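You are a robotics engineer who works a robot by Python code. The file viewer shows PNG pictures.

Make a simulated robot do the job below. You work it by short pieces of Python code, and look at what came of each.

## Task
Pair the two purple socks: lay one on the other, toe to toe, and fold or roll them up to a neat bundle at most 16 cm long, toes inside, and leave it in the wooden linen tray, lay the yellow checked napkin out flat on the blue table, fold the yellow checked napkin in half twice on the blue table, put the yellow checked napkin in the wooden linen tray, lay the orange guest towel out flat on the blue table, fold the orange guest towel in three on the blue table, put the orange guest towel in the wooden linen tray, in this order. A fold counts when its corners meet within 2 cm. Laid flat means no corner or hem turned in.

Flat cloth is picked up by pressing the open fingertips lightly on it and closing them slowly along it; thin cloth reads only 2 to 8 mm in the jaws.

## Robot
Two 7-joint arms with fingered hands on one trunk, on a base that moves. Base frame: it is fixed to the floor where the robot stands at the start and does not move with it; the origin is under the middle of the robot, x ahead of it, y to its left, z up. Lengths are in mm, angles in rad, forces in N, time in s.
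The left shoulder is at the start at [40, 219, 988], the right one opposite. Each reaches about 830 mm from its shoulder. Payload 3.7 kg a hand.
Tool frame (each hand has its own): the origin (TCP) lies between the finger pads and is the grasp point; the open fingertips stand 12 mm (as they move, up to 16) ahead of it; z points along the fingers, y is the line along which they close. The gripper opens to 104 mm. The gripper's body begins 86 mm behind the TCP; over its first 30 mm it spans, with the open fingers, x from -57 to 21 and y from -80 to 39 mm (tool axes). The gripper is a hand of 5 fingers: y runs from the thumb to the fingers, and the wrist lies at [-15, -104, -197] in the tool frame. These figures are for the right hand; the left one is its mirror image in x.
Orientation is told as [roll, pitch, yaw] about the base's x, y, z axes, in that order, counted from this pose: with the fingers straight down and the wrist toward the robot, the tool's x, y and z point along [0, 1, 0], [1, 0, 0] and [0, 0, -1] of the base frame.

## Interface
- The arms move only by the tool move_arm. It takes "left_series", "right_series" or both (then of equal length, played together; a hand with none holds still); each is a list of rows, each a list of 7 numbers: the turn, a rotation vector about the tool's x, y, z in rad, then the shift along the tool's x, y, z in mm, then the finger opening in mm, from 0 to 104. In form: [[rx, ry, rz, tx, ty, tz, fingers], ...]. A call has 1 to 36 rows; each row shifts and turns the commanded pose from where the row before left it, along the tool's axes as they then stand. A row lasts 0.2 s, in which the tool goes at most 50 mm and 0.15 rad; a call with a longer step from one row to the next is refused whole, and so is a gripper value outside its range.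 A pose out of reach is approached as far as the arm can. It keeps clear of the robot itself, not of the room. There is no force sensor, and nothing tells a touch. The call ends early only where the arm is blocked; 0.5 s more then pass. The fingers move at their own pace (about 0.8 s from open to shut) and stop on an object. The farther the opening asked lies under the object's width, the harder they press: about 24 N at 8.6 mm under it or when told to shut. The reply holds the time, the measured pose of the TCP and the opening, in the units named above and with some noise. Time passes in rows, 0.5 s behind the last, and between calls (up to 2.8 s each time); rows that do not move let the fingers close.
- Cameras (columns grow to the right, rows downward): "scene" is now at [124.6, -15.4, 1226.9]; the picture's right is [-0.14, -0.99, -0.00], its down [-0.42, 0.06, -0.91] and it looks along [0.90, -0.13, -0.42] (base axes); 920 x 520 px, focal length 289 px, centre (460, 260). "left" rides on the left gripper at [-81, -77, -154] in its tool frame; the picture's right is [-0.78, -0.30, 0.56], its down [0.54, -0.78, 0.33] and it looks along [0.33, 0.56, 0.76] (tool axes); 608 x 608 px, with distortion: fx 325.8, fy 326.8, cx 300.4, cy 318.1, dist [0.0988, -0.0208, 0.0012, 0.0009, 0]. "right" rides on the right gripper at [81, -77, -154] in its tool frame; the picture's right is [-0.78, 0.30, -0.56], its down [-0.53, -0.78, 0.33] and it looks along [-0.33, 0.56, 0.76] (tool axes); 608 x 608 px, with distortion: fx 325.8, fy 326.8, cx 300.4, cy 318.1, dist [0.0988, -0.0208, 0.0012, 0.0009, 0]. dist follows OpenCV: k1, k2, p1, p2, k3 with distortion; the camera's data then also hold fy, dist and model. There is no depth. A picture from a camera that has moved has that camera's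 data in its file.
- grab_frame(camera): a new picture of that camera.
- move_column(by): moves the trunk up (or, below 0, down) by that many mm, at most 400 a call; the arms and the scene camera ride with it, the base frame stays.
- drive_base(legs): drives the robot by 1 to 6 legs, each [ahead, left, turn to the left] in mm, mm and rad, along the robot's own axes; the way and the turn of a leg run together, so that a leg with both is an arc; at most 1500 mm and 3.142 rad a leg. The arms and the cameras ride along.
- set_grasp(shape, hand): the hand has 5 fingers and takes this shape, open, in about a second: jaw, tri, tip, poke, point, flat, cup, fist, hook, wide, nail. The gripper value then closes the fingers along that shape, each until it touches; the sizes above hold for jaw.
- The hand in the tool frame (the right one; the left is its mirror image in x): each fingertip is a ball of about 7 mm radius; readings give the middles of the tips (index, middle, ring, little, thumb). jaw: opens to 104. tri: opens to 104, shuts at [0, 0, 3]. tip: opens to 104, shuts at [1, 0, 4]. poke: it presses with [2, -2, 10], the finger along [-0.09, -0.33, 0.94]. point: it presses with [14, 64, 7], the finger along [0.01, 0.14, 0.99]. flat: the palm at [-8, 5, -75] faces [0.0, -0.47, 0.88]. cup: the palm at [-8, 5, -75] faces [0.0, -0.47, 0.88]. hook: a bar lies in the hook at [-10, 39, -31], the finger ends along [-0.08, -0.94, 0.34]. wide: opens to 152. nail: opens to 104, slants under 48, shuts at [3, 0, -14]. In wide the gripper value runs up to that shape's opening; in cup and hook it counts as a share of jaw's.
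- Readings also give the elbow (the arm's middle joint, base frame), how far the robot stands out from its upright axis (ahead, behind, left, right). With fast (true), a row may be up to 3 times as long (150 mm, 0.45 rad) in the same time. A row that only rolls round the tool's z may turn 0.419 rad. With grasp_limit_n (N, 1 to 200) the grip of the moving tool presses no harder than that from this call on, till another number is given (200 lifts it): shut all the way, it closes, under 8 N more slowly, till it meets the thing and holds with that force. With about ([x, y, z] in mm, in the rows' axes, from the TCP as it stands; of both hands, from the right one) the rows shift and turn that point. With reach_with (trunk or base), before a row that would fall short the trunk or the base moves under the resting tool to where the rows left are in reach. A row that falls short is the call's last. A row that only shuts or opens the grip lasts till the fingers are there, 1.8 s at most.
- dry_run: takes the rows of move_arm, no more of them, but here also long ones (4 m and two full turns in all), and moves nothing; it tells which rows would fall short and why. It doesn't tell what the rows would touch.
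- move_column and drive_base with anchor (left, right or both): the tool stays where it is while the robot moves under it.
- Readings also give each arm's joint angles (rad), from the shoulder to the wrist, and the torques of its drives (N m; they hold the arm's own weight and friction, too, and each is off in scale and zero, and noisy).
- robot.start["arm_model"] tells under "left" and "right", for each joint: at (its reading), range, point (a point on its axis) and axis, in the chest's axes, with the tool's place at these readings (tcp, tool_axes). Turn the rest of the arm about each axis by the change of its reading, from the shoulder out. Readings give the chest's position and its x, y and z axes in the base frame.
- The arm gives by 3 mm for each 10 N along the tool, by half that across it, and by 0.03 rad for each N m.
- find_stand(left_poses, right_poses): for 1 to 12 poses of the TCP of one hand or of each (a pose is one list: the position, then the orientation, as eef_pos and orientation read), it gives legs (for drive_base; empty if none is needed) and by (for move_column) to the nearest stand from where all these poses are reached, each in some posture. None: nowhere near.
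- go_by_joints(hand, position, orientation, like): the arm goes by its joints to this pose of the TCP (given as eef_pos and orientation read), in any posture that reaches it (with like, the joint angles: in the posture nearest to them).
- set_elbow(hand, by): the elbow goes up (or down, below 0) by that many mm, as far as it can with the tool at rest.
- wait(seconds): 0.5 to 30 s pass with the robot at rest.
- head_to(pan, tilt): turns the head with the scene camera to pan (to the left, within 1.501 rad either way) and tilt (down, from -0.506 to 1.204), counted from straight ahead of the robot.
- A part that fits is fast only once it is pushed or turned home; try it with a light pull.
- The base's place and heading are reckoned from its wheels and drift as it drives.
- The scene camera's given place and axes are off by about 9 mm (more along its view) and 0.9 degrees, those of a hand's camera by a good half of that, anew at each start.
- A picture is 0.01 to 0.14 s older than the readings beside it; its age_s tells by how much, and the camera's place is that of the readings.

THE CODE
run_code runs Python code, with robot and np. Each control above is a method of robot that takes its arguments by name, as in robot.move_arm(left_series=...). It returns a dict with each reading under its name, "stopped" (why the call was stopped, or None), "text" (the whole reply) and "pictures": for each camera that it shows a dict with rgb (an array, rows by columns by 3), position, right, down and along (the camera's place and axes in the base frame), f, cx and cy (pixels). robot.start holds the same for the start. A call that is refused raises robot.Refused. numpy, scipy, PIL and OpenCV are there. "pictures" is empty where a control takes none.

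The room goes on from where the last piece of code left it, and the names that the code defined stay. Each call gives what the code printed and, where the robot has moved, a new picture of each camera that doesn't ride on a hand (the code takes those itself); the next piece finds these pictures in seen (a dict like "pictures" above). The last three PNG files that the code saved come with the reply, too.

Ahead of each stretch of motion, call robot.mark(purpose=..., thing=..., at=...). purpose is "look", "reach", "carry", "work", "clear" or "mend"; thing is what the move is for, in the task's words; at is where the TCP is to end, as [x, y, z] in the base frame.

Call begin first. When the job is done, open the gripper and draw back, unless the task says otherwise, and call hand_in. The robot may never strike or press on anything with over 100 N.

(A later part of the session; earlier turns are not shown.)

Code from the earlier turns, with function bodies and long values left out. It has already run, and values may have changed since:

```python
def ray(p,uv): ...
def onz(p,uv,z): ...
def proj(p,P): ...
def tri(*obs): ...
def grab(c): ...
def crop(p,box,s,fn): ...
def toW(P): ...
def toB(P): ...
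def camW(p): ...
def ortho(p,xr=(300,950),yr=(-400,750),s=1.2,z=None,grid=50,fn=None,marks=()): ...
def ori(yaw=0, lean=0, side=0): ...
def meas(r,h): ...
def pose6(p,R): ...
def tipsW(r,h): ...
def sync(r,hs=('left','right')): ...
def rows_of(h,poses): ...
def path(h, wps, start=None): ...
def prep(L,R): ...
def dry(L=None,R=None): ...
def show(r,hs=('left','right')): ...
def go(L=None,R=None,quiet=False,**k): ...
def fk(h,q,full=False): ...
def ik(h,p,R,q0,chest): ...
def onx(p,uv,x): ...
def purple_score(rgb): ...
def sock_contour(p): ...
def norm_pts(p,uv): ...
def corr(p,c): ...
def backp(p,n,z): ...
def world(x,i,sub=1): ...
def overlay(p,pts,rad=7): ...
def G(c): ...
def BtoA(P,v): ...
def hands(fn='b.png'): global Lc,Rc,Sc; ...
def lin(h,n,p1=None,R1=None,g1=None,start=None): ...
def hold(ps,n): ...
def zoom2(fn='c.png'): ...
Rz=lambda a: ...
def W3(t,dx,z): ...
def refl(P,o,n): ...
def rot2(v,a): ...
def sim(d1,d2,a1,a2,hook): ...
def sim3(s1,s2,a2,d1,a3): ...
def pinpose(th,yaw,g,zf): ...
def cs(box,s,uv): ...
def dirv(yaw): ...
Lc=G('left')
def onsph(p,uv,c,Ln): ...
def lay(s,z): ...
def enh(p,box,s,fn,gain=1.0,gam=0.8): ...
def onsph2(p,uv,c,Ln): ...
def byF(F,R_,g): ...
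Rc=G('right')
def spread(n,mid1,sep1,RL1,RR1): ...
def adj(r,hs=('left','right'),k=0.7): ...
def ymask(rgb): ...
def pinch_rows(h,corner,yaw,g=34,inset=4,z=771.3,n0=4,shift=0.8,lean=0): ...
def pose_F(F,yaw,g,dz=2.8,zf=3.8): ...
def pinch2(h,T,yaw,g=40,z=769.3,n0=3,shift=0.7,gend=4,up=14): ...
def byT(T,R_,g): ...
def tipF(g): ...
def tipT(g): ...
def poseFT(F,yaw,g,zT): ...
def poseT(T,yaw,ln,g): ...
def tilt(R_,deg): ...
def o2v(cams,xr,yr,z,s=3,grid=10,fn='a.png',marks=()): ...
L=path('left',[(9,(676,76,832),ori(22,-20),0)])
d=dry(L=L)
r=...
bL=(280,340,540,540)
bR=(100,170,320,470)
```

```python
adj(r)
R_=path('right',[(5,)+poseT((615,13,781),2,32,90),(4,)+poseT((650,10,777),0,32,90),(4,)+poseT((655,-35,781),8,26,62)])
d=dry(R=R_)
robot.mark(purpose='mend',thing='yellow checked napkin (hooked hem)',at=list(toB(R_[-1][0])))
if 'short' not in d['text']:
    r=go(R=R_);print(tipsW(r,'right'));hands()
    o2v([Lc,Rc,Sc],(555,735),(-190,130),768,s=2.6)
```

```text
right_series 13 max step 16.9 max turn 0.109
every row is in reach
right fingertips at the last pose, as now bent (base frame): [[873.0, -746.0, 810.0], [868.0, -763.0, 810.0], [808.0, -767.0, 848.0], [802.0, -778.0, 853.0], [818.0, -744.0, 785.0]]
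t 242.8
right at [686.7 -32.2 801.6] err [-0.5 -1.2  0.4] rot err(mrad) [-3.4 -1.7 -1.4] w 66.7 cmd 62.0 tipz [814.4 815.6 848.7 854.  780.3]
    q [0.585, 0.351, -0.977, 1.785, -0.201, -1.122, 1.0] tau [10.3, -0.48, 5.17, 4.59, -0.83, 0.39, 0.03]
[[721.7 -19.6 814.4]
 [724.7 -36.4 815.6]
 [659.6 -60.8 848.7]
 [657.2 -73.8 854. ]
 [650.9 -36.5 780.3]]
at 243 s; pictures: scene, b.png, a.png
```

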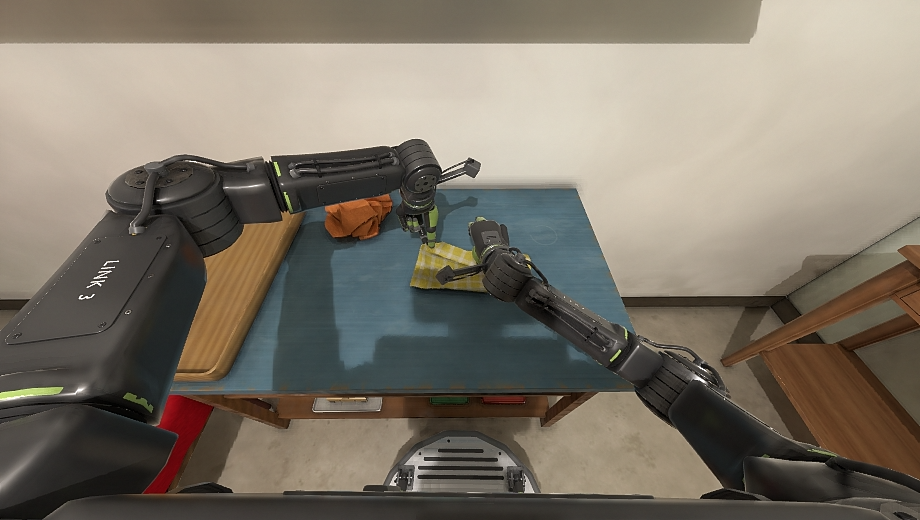

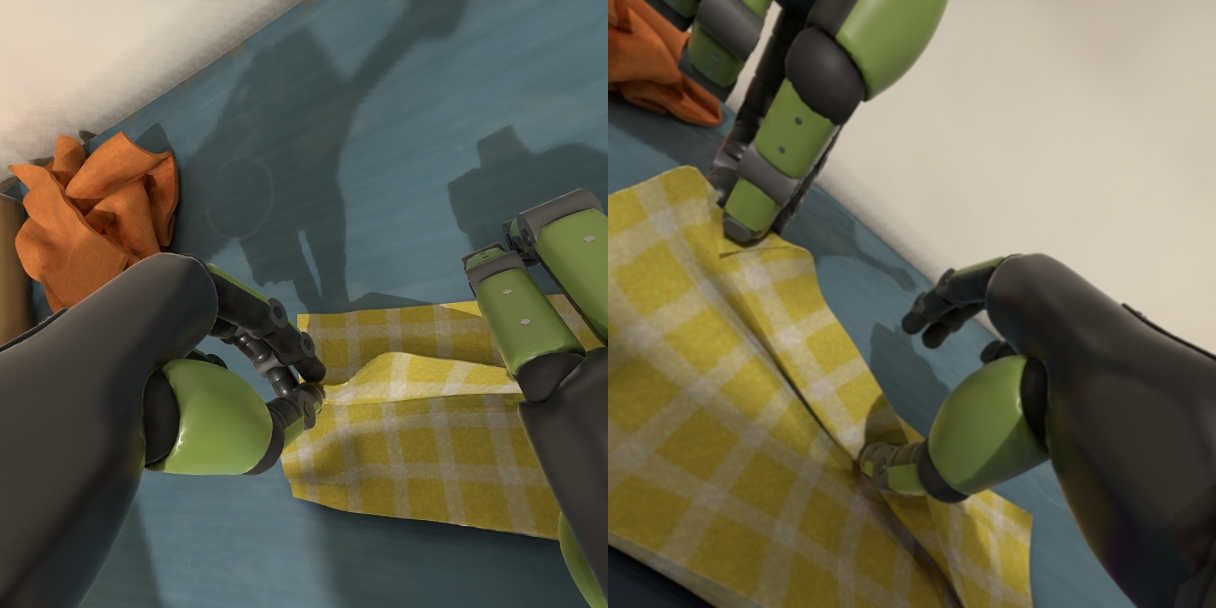

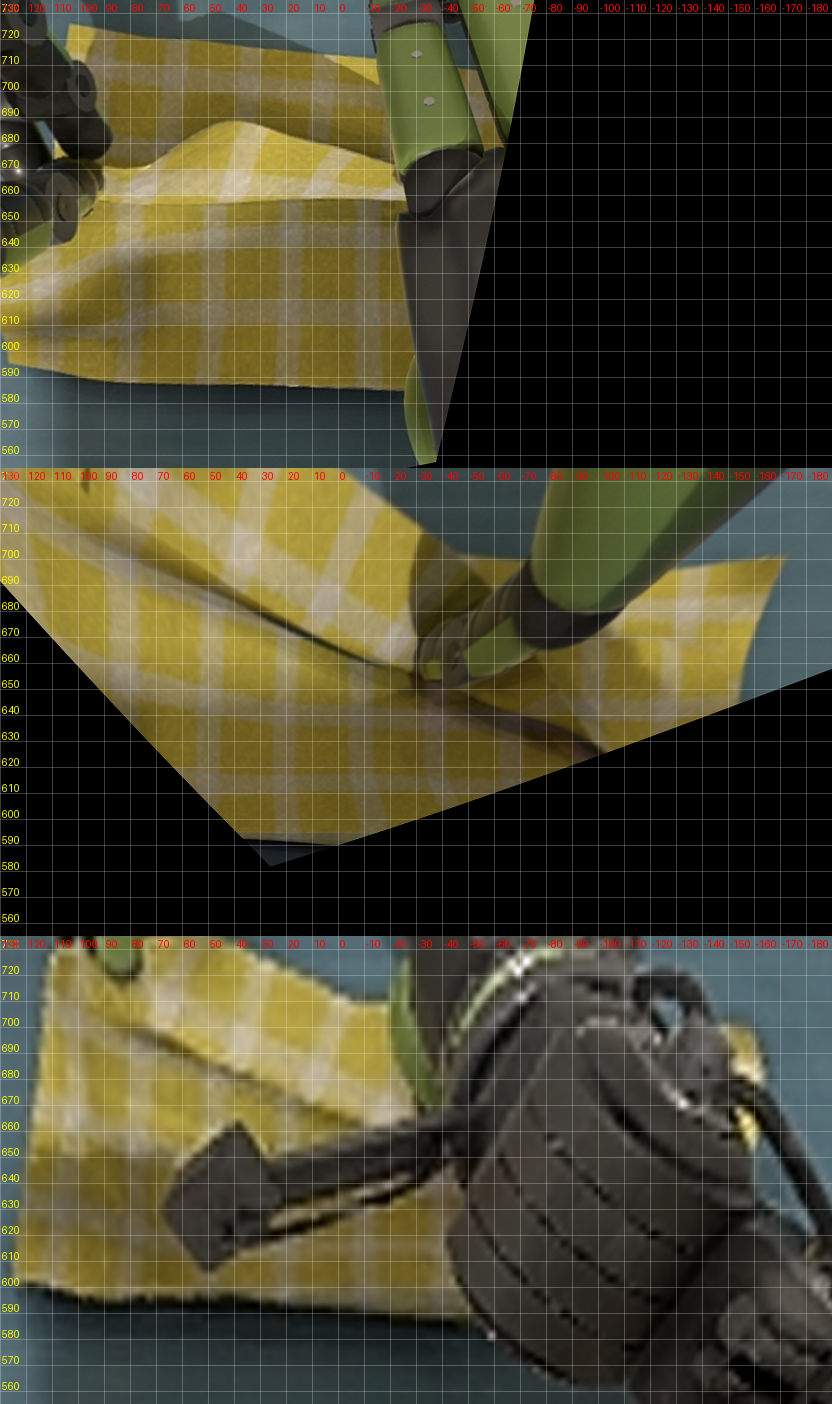

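```python
R_=path('right',[(4,)+poseT((650,-80,779),8,24,46),(4,)+poseT((645,-122,779),8,20,30)])
d=dry(R=R_)
robot.mark(purpose='mend',thing='yellow checked napkin (hooked hem)',at=list(toB(R_[-1][0])))
if 'short' not in d['text']:
    r=go(R=R_);print(tipsW(r,'right'));hands()
    o2v([Lc,Rc,Sc],(555,735),(-190,130),768,s=2.6)
```

```text
right_series 8 max step 13.8 max turn 0.017
every row is in reach
right fingertips at the last pose, as now bent (base frame): [[831.0, -825.0, 799.0], [827.0, -841.0, 798.0], [762.0, -845.0, 839.0], [757.0, -856.0, 845.0], [756.0, -818.0, 772.0]]
t 245.3
right at [ 665.4 -119.9  789.1] err [ 0.9 -0.1 -0.4] rot err(mrad) [ 3.7 -6.5 -3.6] w 30.1 cmd 30.0 tipz [793.2 793.5 838.9 844.5 777.7]
    q [0.538, 0.613, -0.908, 1.927, 0.026, -1.082, 0.958] tau [10.3, 1.98, 5.83, 3.92, -0.85, 0.43, 0.06]
[[ 685.9 -109.1  793.2]
 [ 688.1 -125.5  793.5]
 [ 643.  -148.1  838.9]
 [ 641.2 -161.1  844.5]
 [ 644.3 -122.9  777.7]]
at 246 s; pictures: scene, b.png, a.png
```

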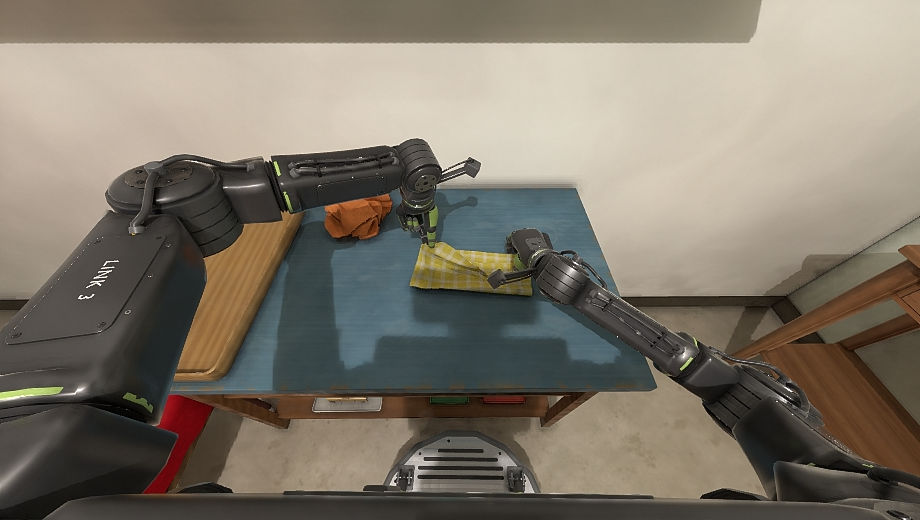

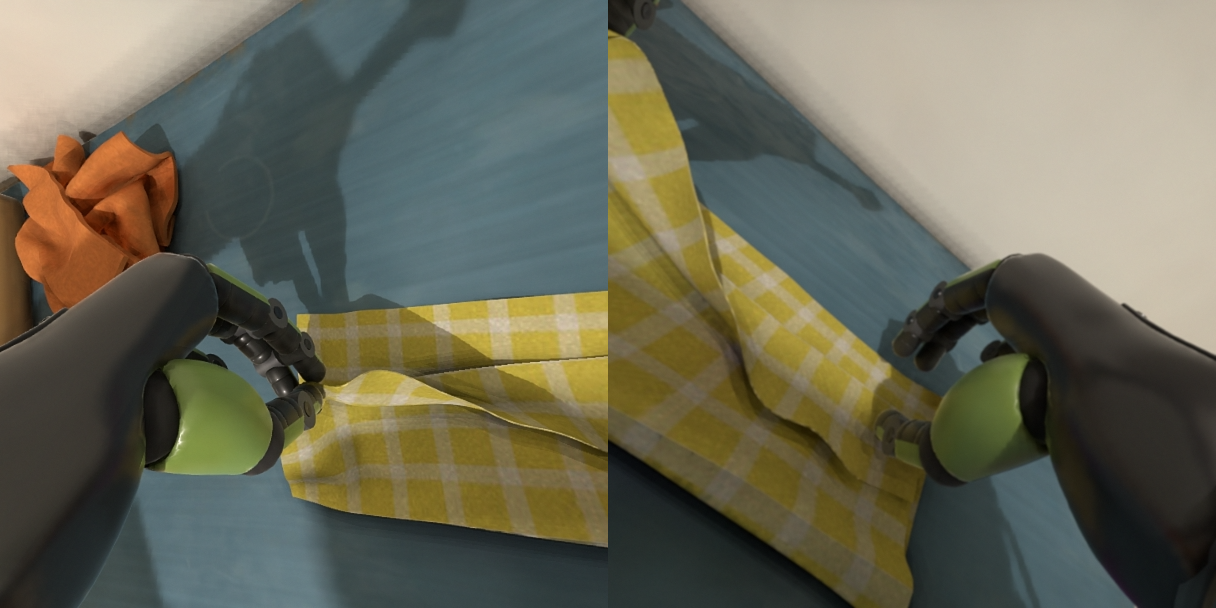

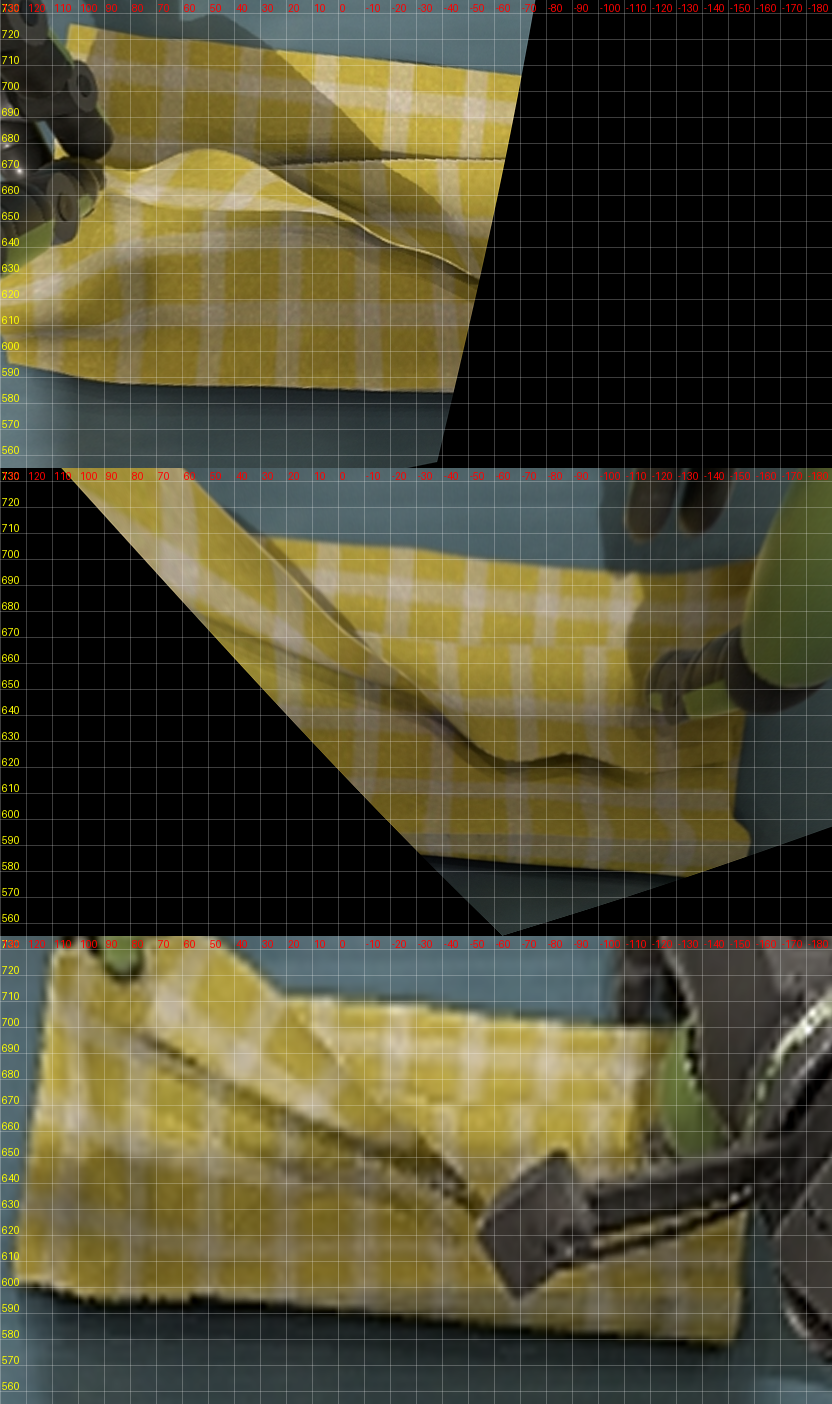

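```python
adj(r)
F=np.array([686.,-122,770.3])
q=poseFT(F,0,74,770.8)
R_=path('right',[(2,)+poseT((635,-123,788),6,12,44),(3,q[0]+[0,0,14],q[1],74),(3,q[0],q[1],74)])
for g in (77,80,83,86,89): R_.append(poseFT(F,0,g,770.8))
d=dry(R=R_)
robot.mark(purpose='mend',thing='yellow checked napkin (top layer too long)',at=list(toB(R_[-1][0])))
if 'short' not in d['text']:
    r=go(R=R_);print(tipsW(r,'right'));hands()
    o2v([Lc,Rc,Sc],(555,735),(-190,130),766,s=2.6)
```

```text
right_series 13 max step 10.1 max turn 0.080
every row is in reach
right fingertips at the last pose, as now bent (base frame): [[786.0, -817.0, 770.0], [780.0, -833.0, 770.0], [748.0, -839.0, 830.0], [743.0, -850.0, 836.0], [741.0, -810.0, 771.0]]
t 248.6
right at [ 633.8 -122.6  774.5] err [-0.7 -0.1  0.1] rot err(mrad) [-4.   5.2  2. ] w 89.8 cmd 89 tipz [769.5 769.9 830.5 837.  771.9]
    q [0.653, 0.531, -0.901, 1.864, 0.332, -1.452, 0.927] tau [9.91, 1.68, 5.99, 4.06, -0.73, 0.42, 0.1]
[[ 684.2 -112.8  769.5]
 [ 684.7 -130.8  769.9]
 [ 627.5 -147.2  830.5]
 [ 626.2 -159.8  837. ]
 [ 582.4 -123.   771.9]]
at 249 s; pictures: scene, b.png, a.png
```

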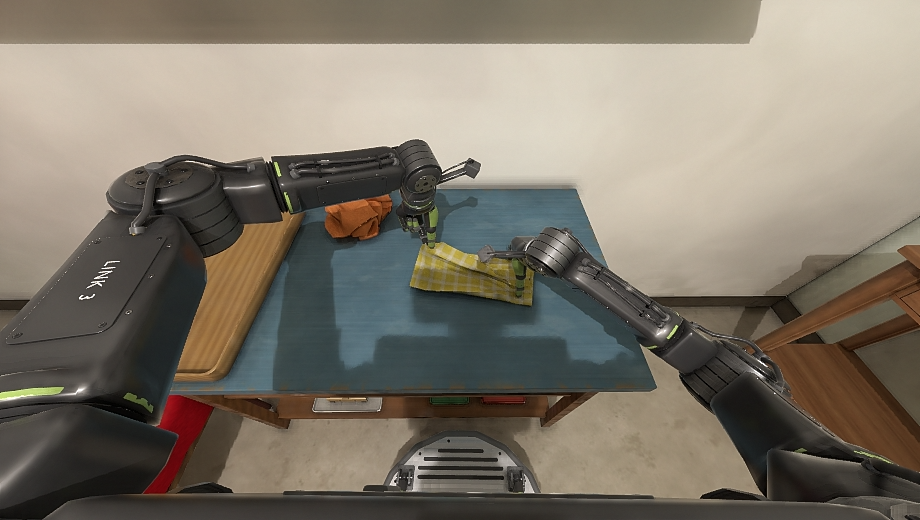

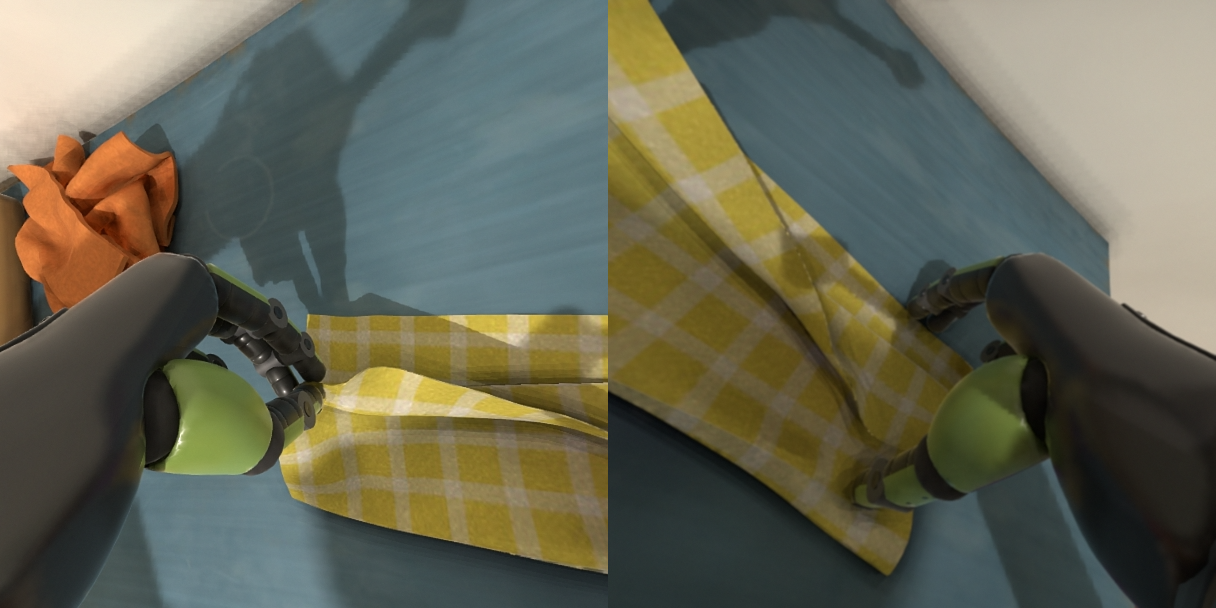

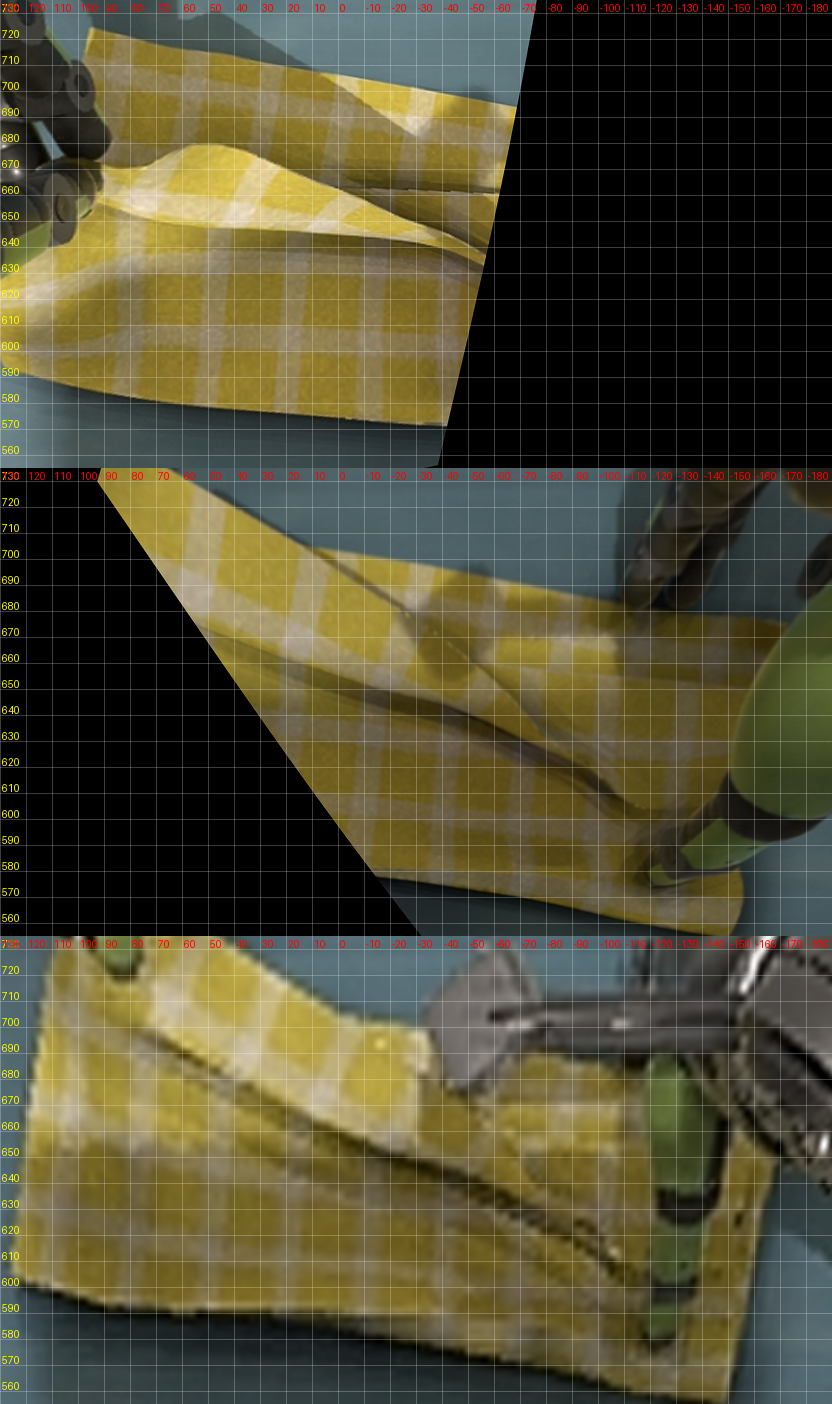

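```python
adj(r,('right',))
def poseTF(T,yaw,g,zF):
    a=tipF(g);b=tipT(g)
    ln=np.degrees(np.arcsin(np.clip((zF-T[2]+(a[2]-b[2]))/(14+g),-.6,.6)));R_=ori(yaw,ln)
    return np.array(T,float)-R_@b,R_,g
T=np.array([582.4,-123,770.8])
R_=[poseTF(T,-2,86,776),poseTF(T,-5,78,779),poseTF(T,-8,71,777),poseTF(T,-9,70,772),poseTF(T,-9,70,767.6),poseTF(T,-9,70,767.6)]
F=T+84*dirv(-9);F[2]=767.6
for g in (73,76,79,82,85,87): R_.append(poseFT(F,-9,g,770.8))
d=dry(R=R_)
if 'short' not in d['text']:
    r=go(R=R_);print(tipsW(r,'right'),r['left_width']);hands()
    o2v([Lc,Rc,Sc],(535,735),(-190,130),766,s=2.4)
```

```text
right_series 12 max step 5.2 max turn 0.069
every row is in reach
right fingertips at the last pose, as now bent (base frame): [[792.0, -834.0, 767.0], [785.0, -849.0, 767.0], [726.0, -837.0, 829.0], [720.0, -847.0, 835.0], [697.0, -793.0, 771.0]]
t 251.5
right at [ 615.3 -129.9  773.6] err [-0.3 -1.1  0.6] rot err(mrad) [-1.2 -1.5  4.1] w 89.4 cmd 87 tipz [767.6 768.5 829.6 835.7 772. ]
    q [0.606, 0.503, -0.874, 1.918, 0.253, -1.588, 1.052] tau [8.44, 2.27, 5.15, 3.23, -0.45, -0.01, 0.05]
[[ 666.5 -128.   767.6]
 [ 669.2 -145.8  768.5]
 [ 606.3 -153.5  829.6]
 [ 605.1 -164.3  835.7]
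 [ 564.4 -122.3  772. ]] 5.1
at 251 s; pictures: scene, b.png, a.png
```

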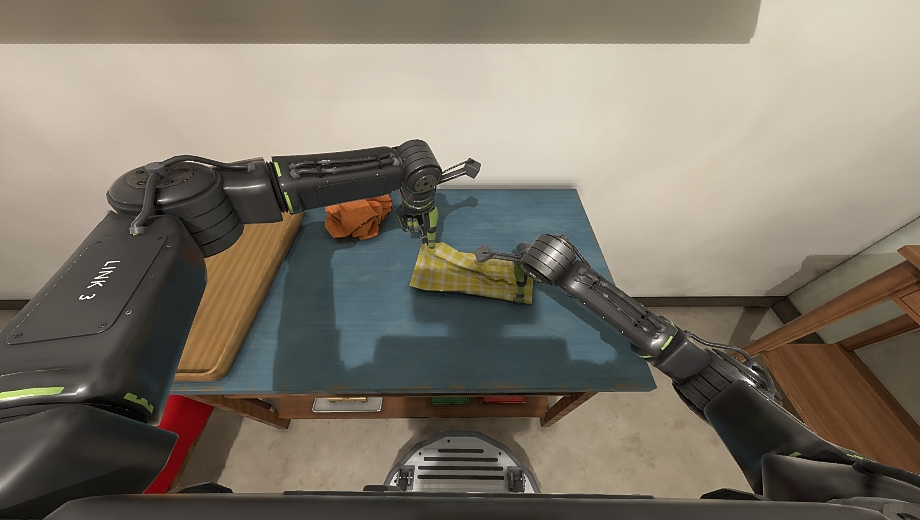

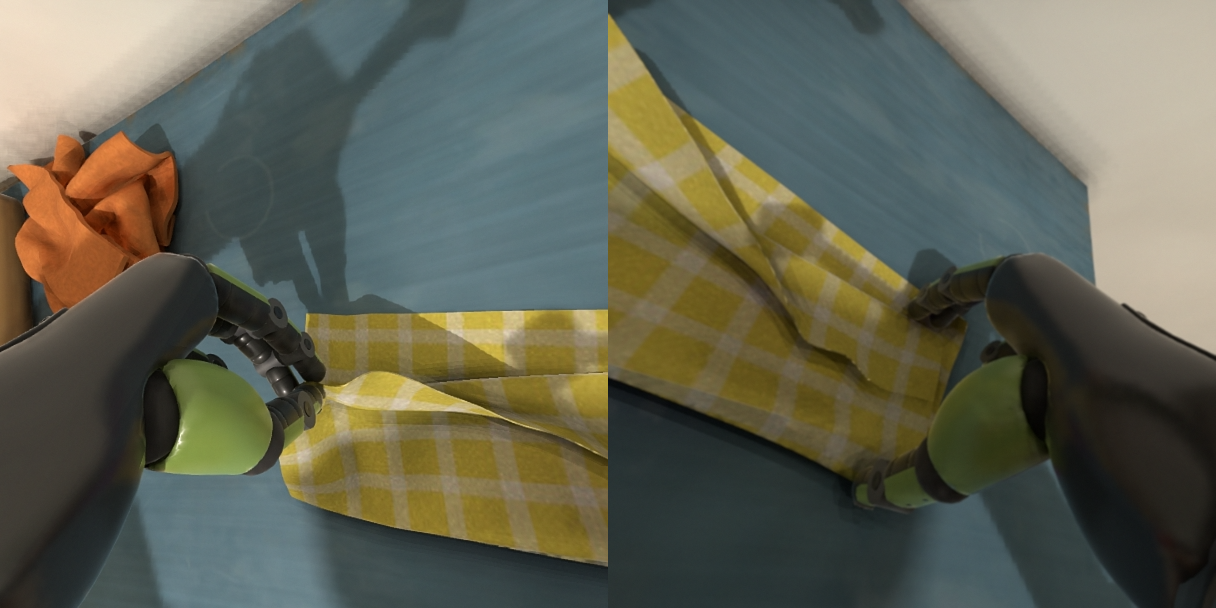

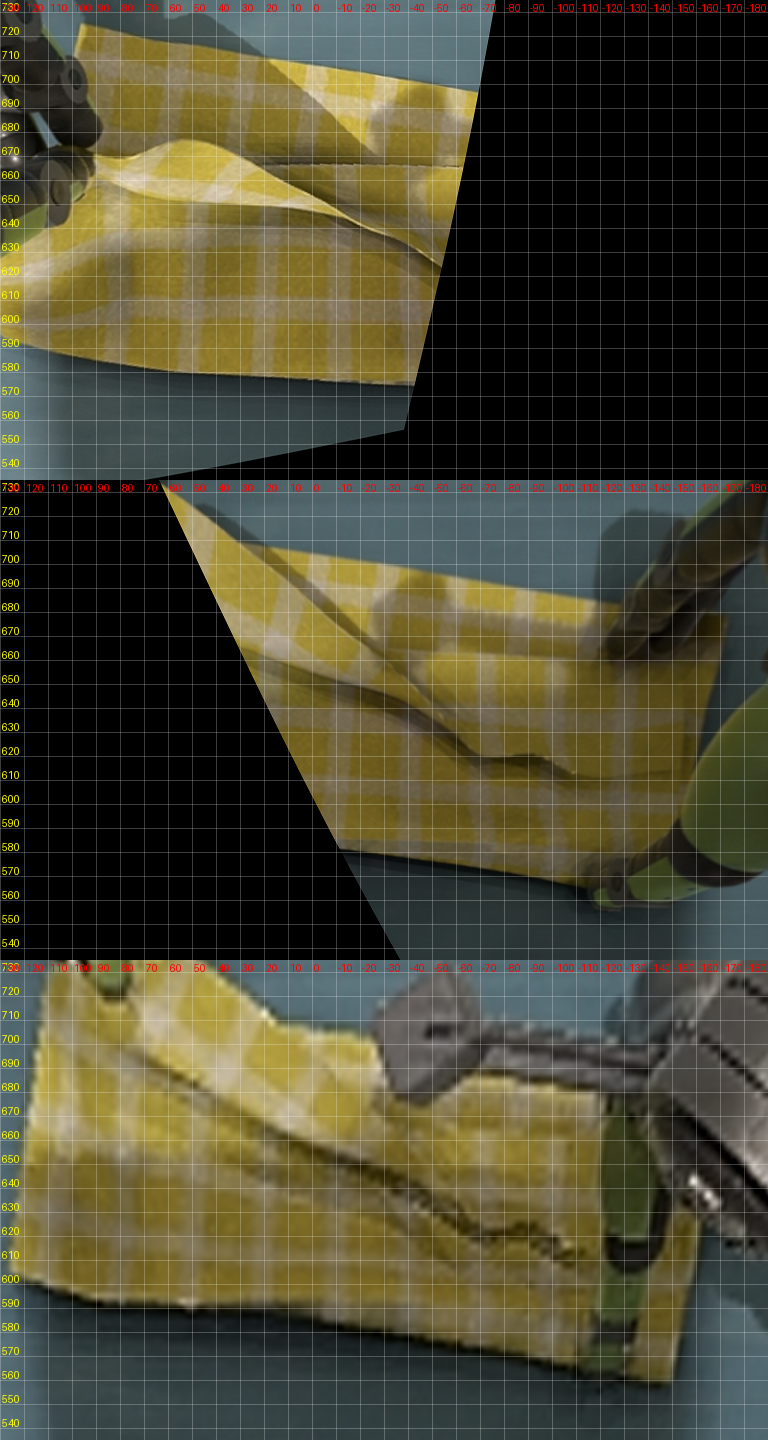

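```python
L=path('left',[(4,(694,78,808),ori(20,-22),0),(4,(704,80,784),ori(16,-24),0)])
R_=[poseFT(F,-9,g,z) for g,z in [(87,775),(86,780),(82,784),(77,785),(72,785),(68,784),(66,782),(66,780)]]
d=dry(L,R_)
robot.mark(purpose='work',thing='yellow checked napkin (first fold, left corner on corner)',at=list(toB(L[-1][0])))
if 'short' not in d['text']:
    r=go(L,R_);print(tipsW(r,'right'),r['left_width']);hands()
    o2v([Lc,Rc,Sc],(535,735),(-190,130),766,s=2.4)
```

```text
left_series 8 max step 9.0 max turn 0.020
right_series 8 max step 3.2 max turn 0.051
every row is in reach
left fingertips at the last pose, as now bent (base frame): [[902.0, -658.0, 778.0], [902.0, -639.0, 779.0], [920.0, -625.0, 847.0], [921.0, -613.0, 851.0], [891.0, -650.0, 785.0]]
right fingertips at the last pose, as now bent (base frame): [[801.0, -838.0, 765.0], [796.0, -855.0, 765.0], [743.0, -846.0, 834.0], [737.0, -855.0, 840.0], [707.0, -799.0, 782.0]]
t 253.7
left at [703.9  80.1 784.1] err [-0.1  0.1  0.1] rot err(mrad) [2.9 3.  1.1] w 5.1 cmd 0.0 tipz [778.4 777.8 846.6 850.8 784.7]
    q [1.414, 0.276, -1.716, 1.096, 1.304, -1.243, 1.175] tau [17.06, 1.11, 5.78, 0.18, -0.53, 0.12, 0.12]
right at [ 627.  -129.3  777.9] err [0.2 1.3 0.3] rot err(mrad) [ 0.9 -7.1  2.8] w 67.3 cmd 66 tipz [768.2 768.2 833.8 840.  780.6]
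    q [0.679, 0.475, -0.841, 1.805, 0.405, -1.623, 0.988] tau [9.26, 1.44, 4.48, 2.53, -0.27, 0.03, -0.04]
[[ 667.2 -127.6  768.2]
 [ 664.  -144.5  768.2]
 [ 623.9 -154.4  833.8]
 [ 624.1 -165.   840. ]
 [ 586.6 -122.8  780.6]] 5.1
at 254 s; pictures: scene, b.png, a.png
```

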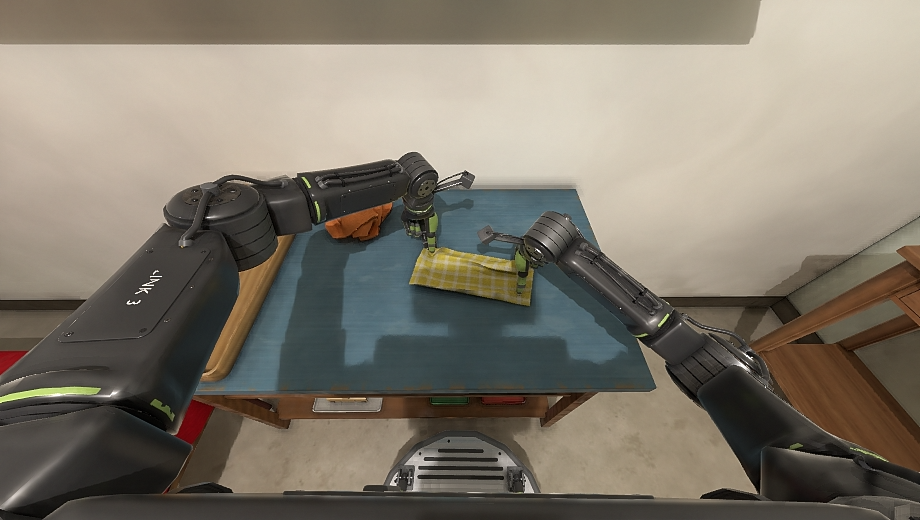

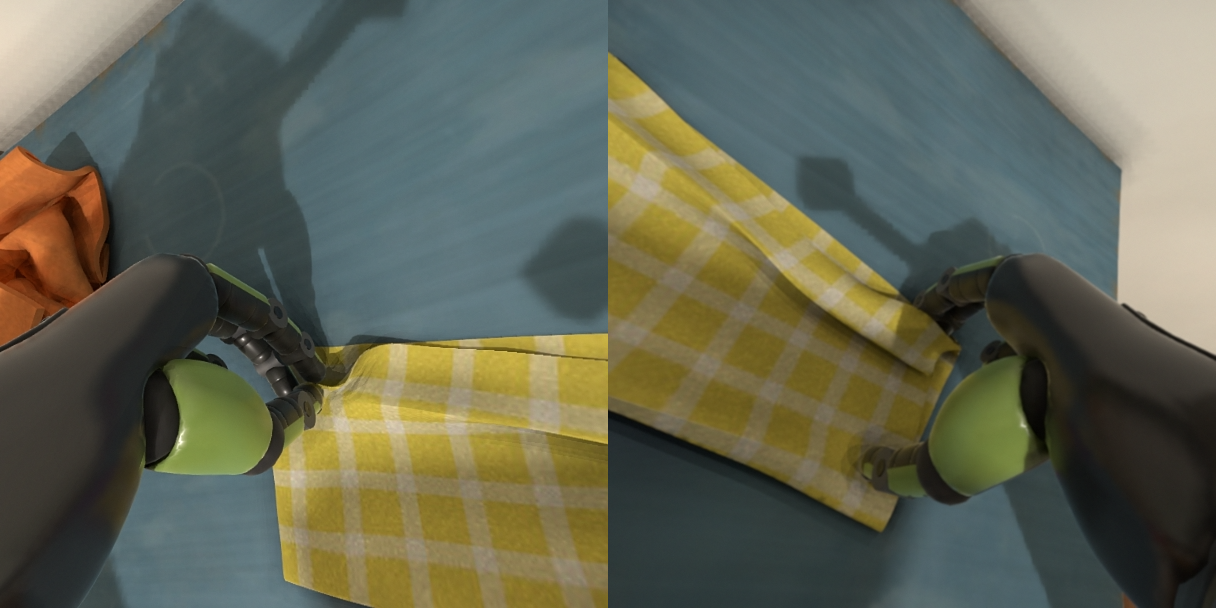

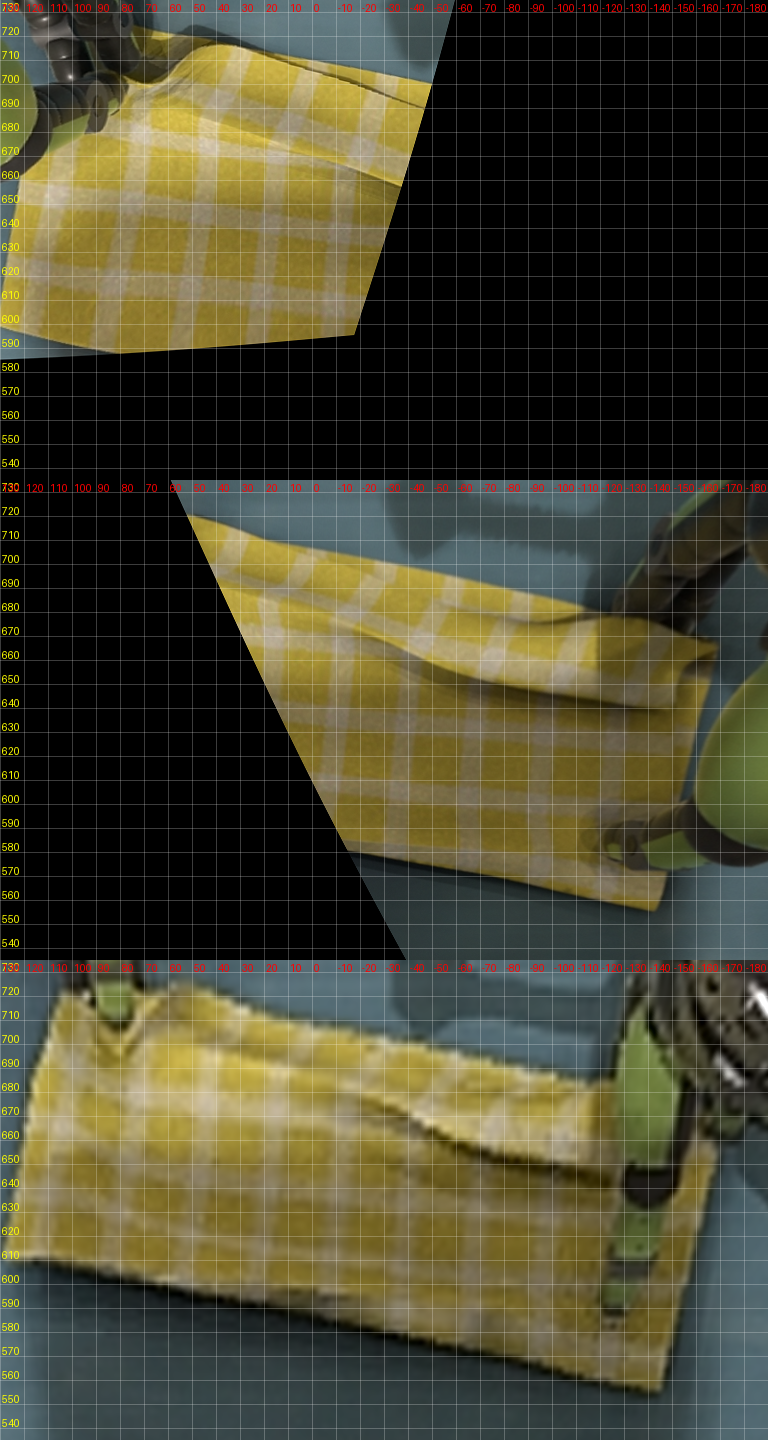

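```python
R_=[poseFT(F,-9,66,z) for z in (776,772,770.3,770.3)]
for g in (68.5,71,73.5,76,78,78): R_.append(poseFT(F,-9,g,770.3))
T=F-92*dirv(-9);T[2]=770.3
R_+=[poseTF(T,-9,g,z) for g,z in [(79,772),(86,774),(95,776),(104,779),(104,786),(104,795)]]
d=dry(R=R_)
robot.mark(purpose='mend',thing='yellow checked napkin (top layer, right end)',at=list(toB(R_[-1][0])))
if 'short' not in d['text']:
    r=go(R=R_);print(tipsW(r,'right'),r['left_width']);hands()
    o2v([Lc,Rc,Sc],(535,735),(-190,130),766,s=2.4)
```

```text
right_series 16 max step 4.6 max turn 0.077
every row is in reach
right fingertips at the last pose, as now bent (base frame): [[795.0, -835.0, 791.0], [787.0, -851.0, 791.0], [728.0, -838.0, 839.0], [721.0, -846.0, 845.0], [721.0, -806.0, 775.0]]
t 257.4
right at [ 629.1 -131.   786.1] err [-1.5  0.1 -0.3] rot err(mrad) [-1.3 -1.8 -2.1] w 101.6 cmd 104 tipz [794.9 795.3 840.  845.2 771.2]
    q [0.553, 0.538, -0.939, 1.99, -0.012, -1.489, 1.141] tau [8.92, 1.46, 5.38, 4.11, -0.95, 0.36, 0.07]
[[ 687.9 -131.6  794.9]
 [ 685.8 -148.1  795.3]
 [ 607.  -151.8  840. ]
 [ 604.1 -163.   845.2]
 [ 571.6 -121.5  771.2]] 5.1
at 257 s; pictures: scene, b.png, a.png
```

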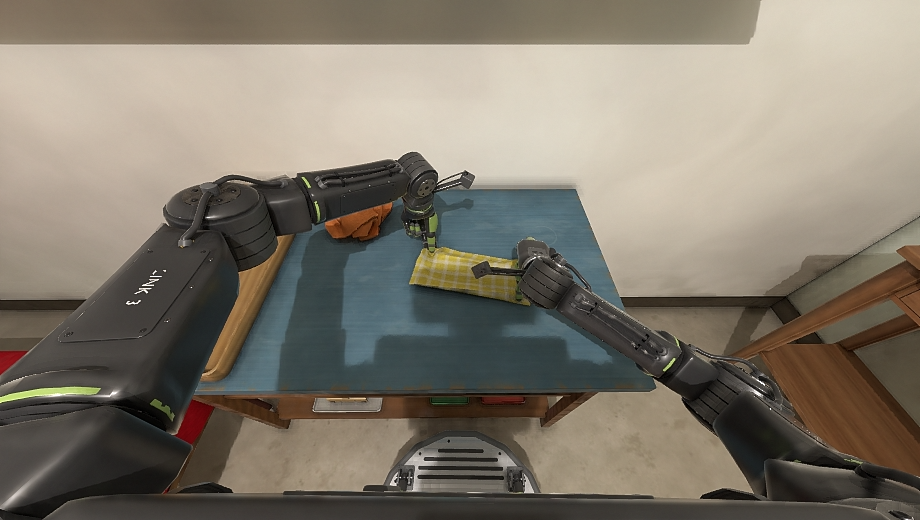

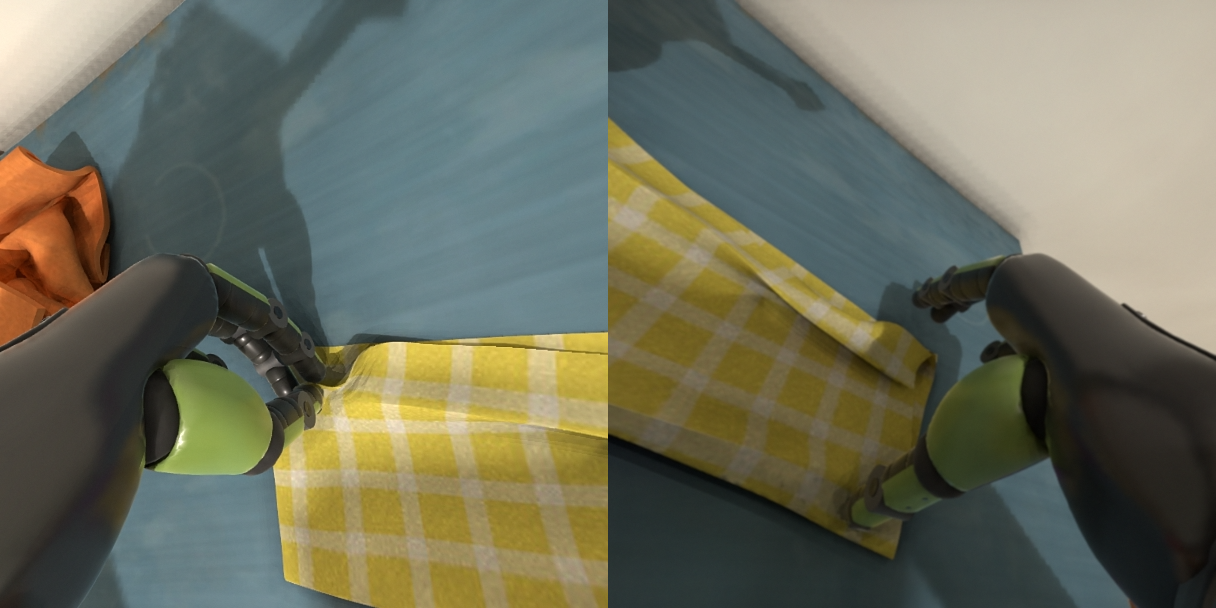

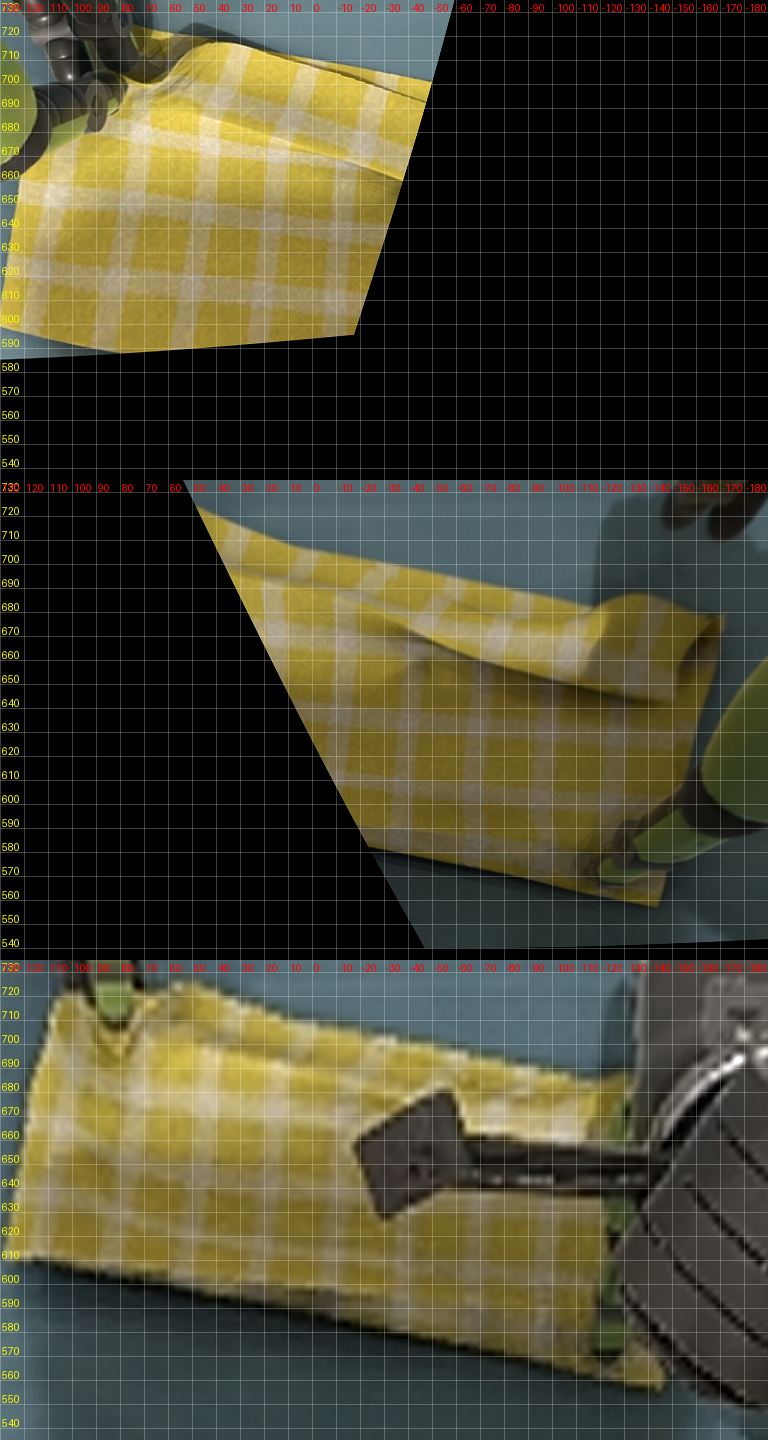

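```python
enh(Rc,(90,210,350,470),5,'a.png',gain=1.8)
```

```text
at 257 s; pictures: a.png
```

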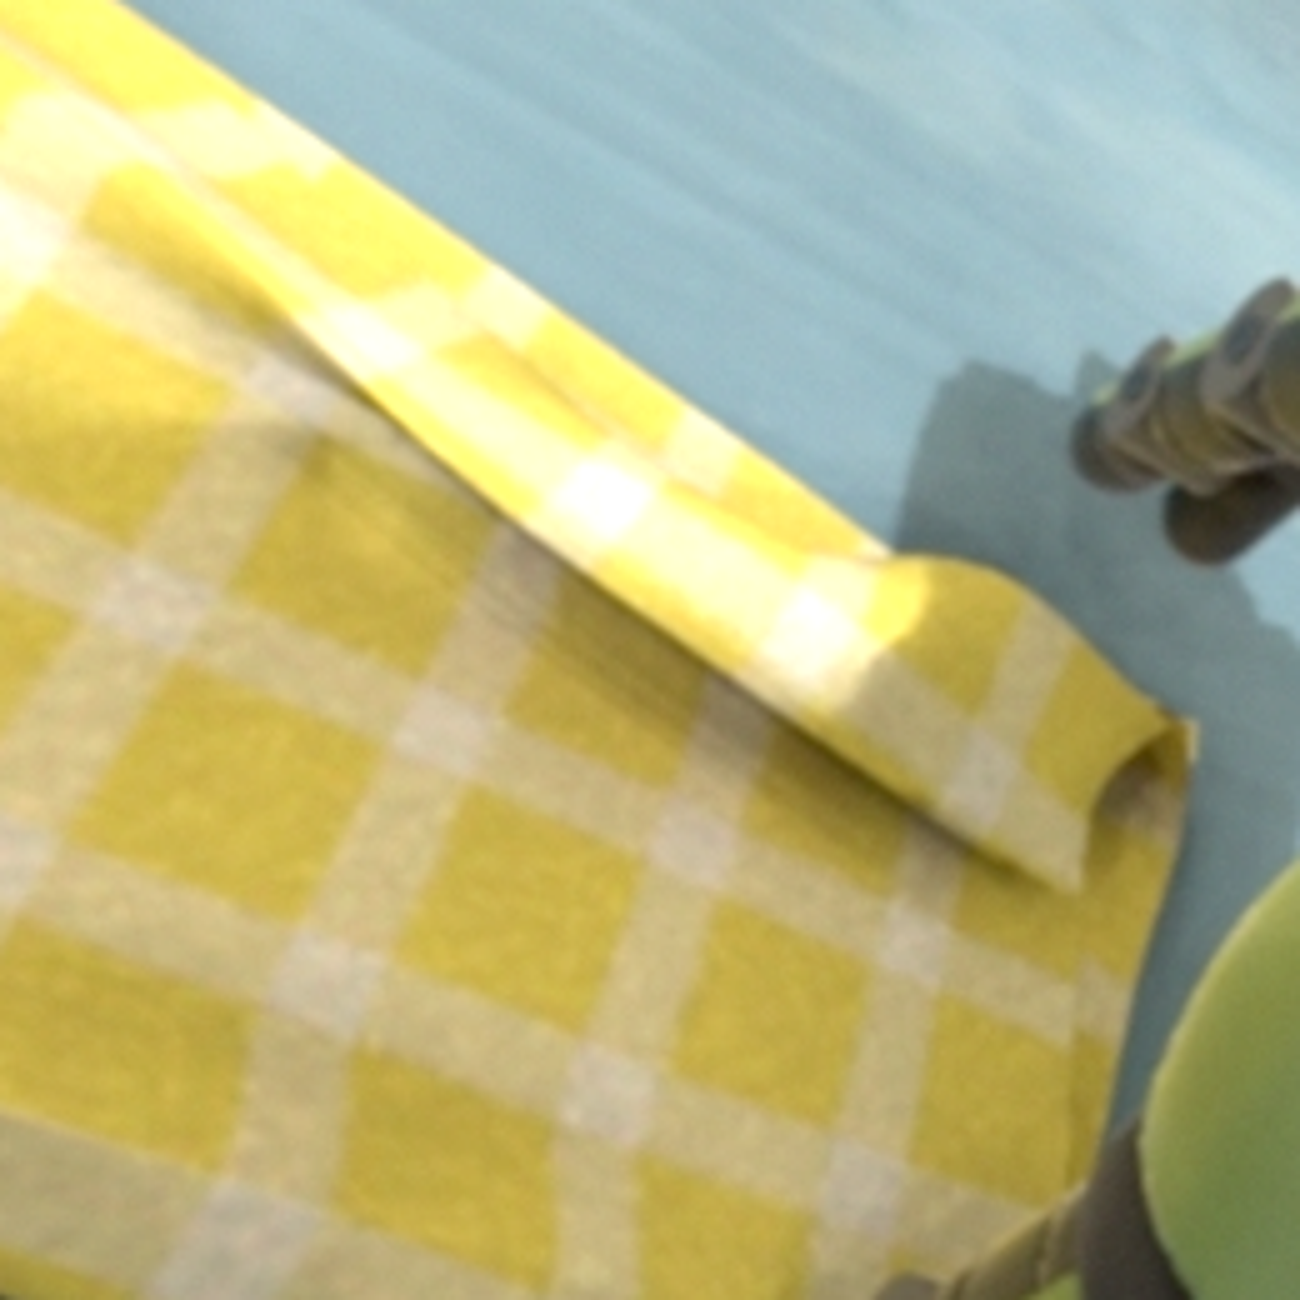

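```python
adj(r,('right',))
u=dirv(-9);T=np.array([627.,-132,773.0])
R_=path('right',[(2,)+poseTF((578,-122,786),-9,98,800),(3,)+poseTF((620,-131,787),-9,58,792),(3,)+poseTF(T,-9,52,774.8)])
for g in (46,40,34,28,22,16,10,5): R_.append(poseTF(T+u*(52-g)*0.55,-9,g,774.8))
d=dry(R=R_)
robot.mark(purpose='mend',thing='yellow checked napkin (right corner of top layer)',at=list(toB(R_[-1][0])))
if 'short' not in d['text']:
    r=go(R=R_);print(tipsW(r,'right'),r['left_width']);hands()
    enh(Rc,(140,260,400,520),4,'a.png',gain=1.6)
```

```text
right_series 16 max step 10.4 max turn 0.043
every row is in reach
right fingertips at the last pose, as now bent (base frame): [[840.0, -862.0, 781.0], [832.0, -877.0, 780.0], [761.0, -858.0, 833.0], [754.0, -867.0, 839.0], [731.0, -814.0, 769.0]]
t 261.2
right at [ 661.7 -139.6  777.8] err [ 0.3 -1.6  0. ] rot err(mrad) [-0.9  0.7 -2. ] w 8.4 cmd 5 tipz [775.8 776.5 833.7 839.1 776.1]
    q [0.641, 0.504, -0.892, 1.827, 0.161, -1.452, 1.052] tau [10.41, 0.9, 6.27, 3.62, -0.75, 0.32, 0.02]
[[ 671.8 -132.5  775.8]
 [ 666.6 -150.   776.5]
 [ 645.  -161.7  833.7]
 [ 641.8 -172.8  839.1]
 [ 656.3 -138.1  776.1]] 5.1
at 261 s; pictures: scene, b.png, a.png
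```

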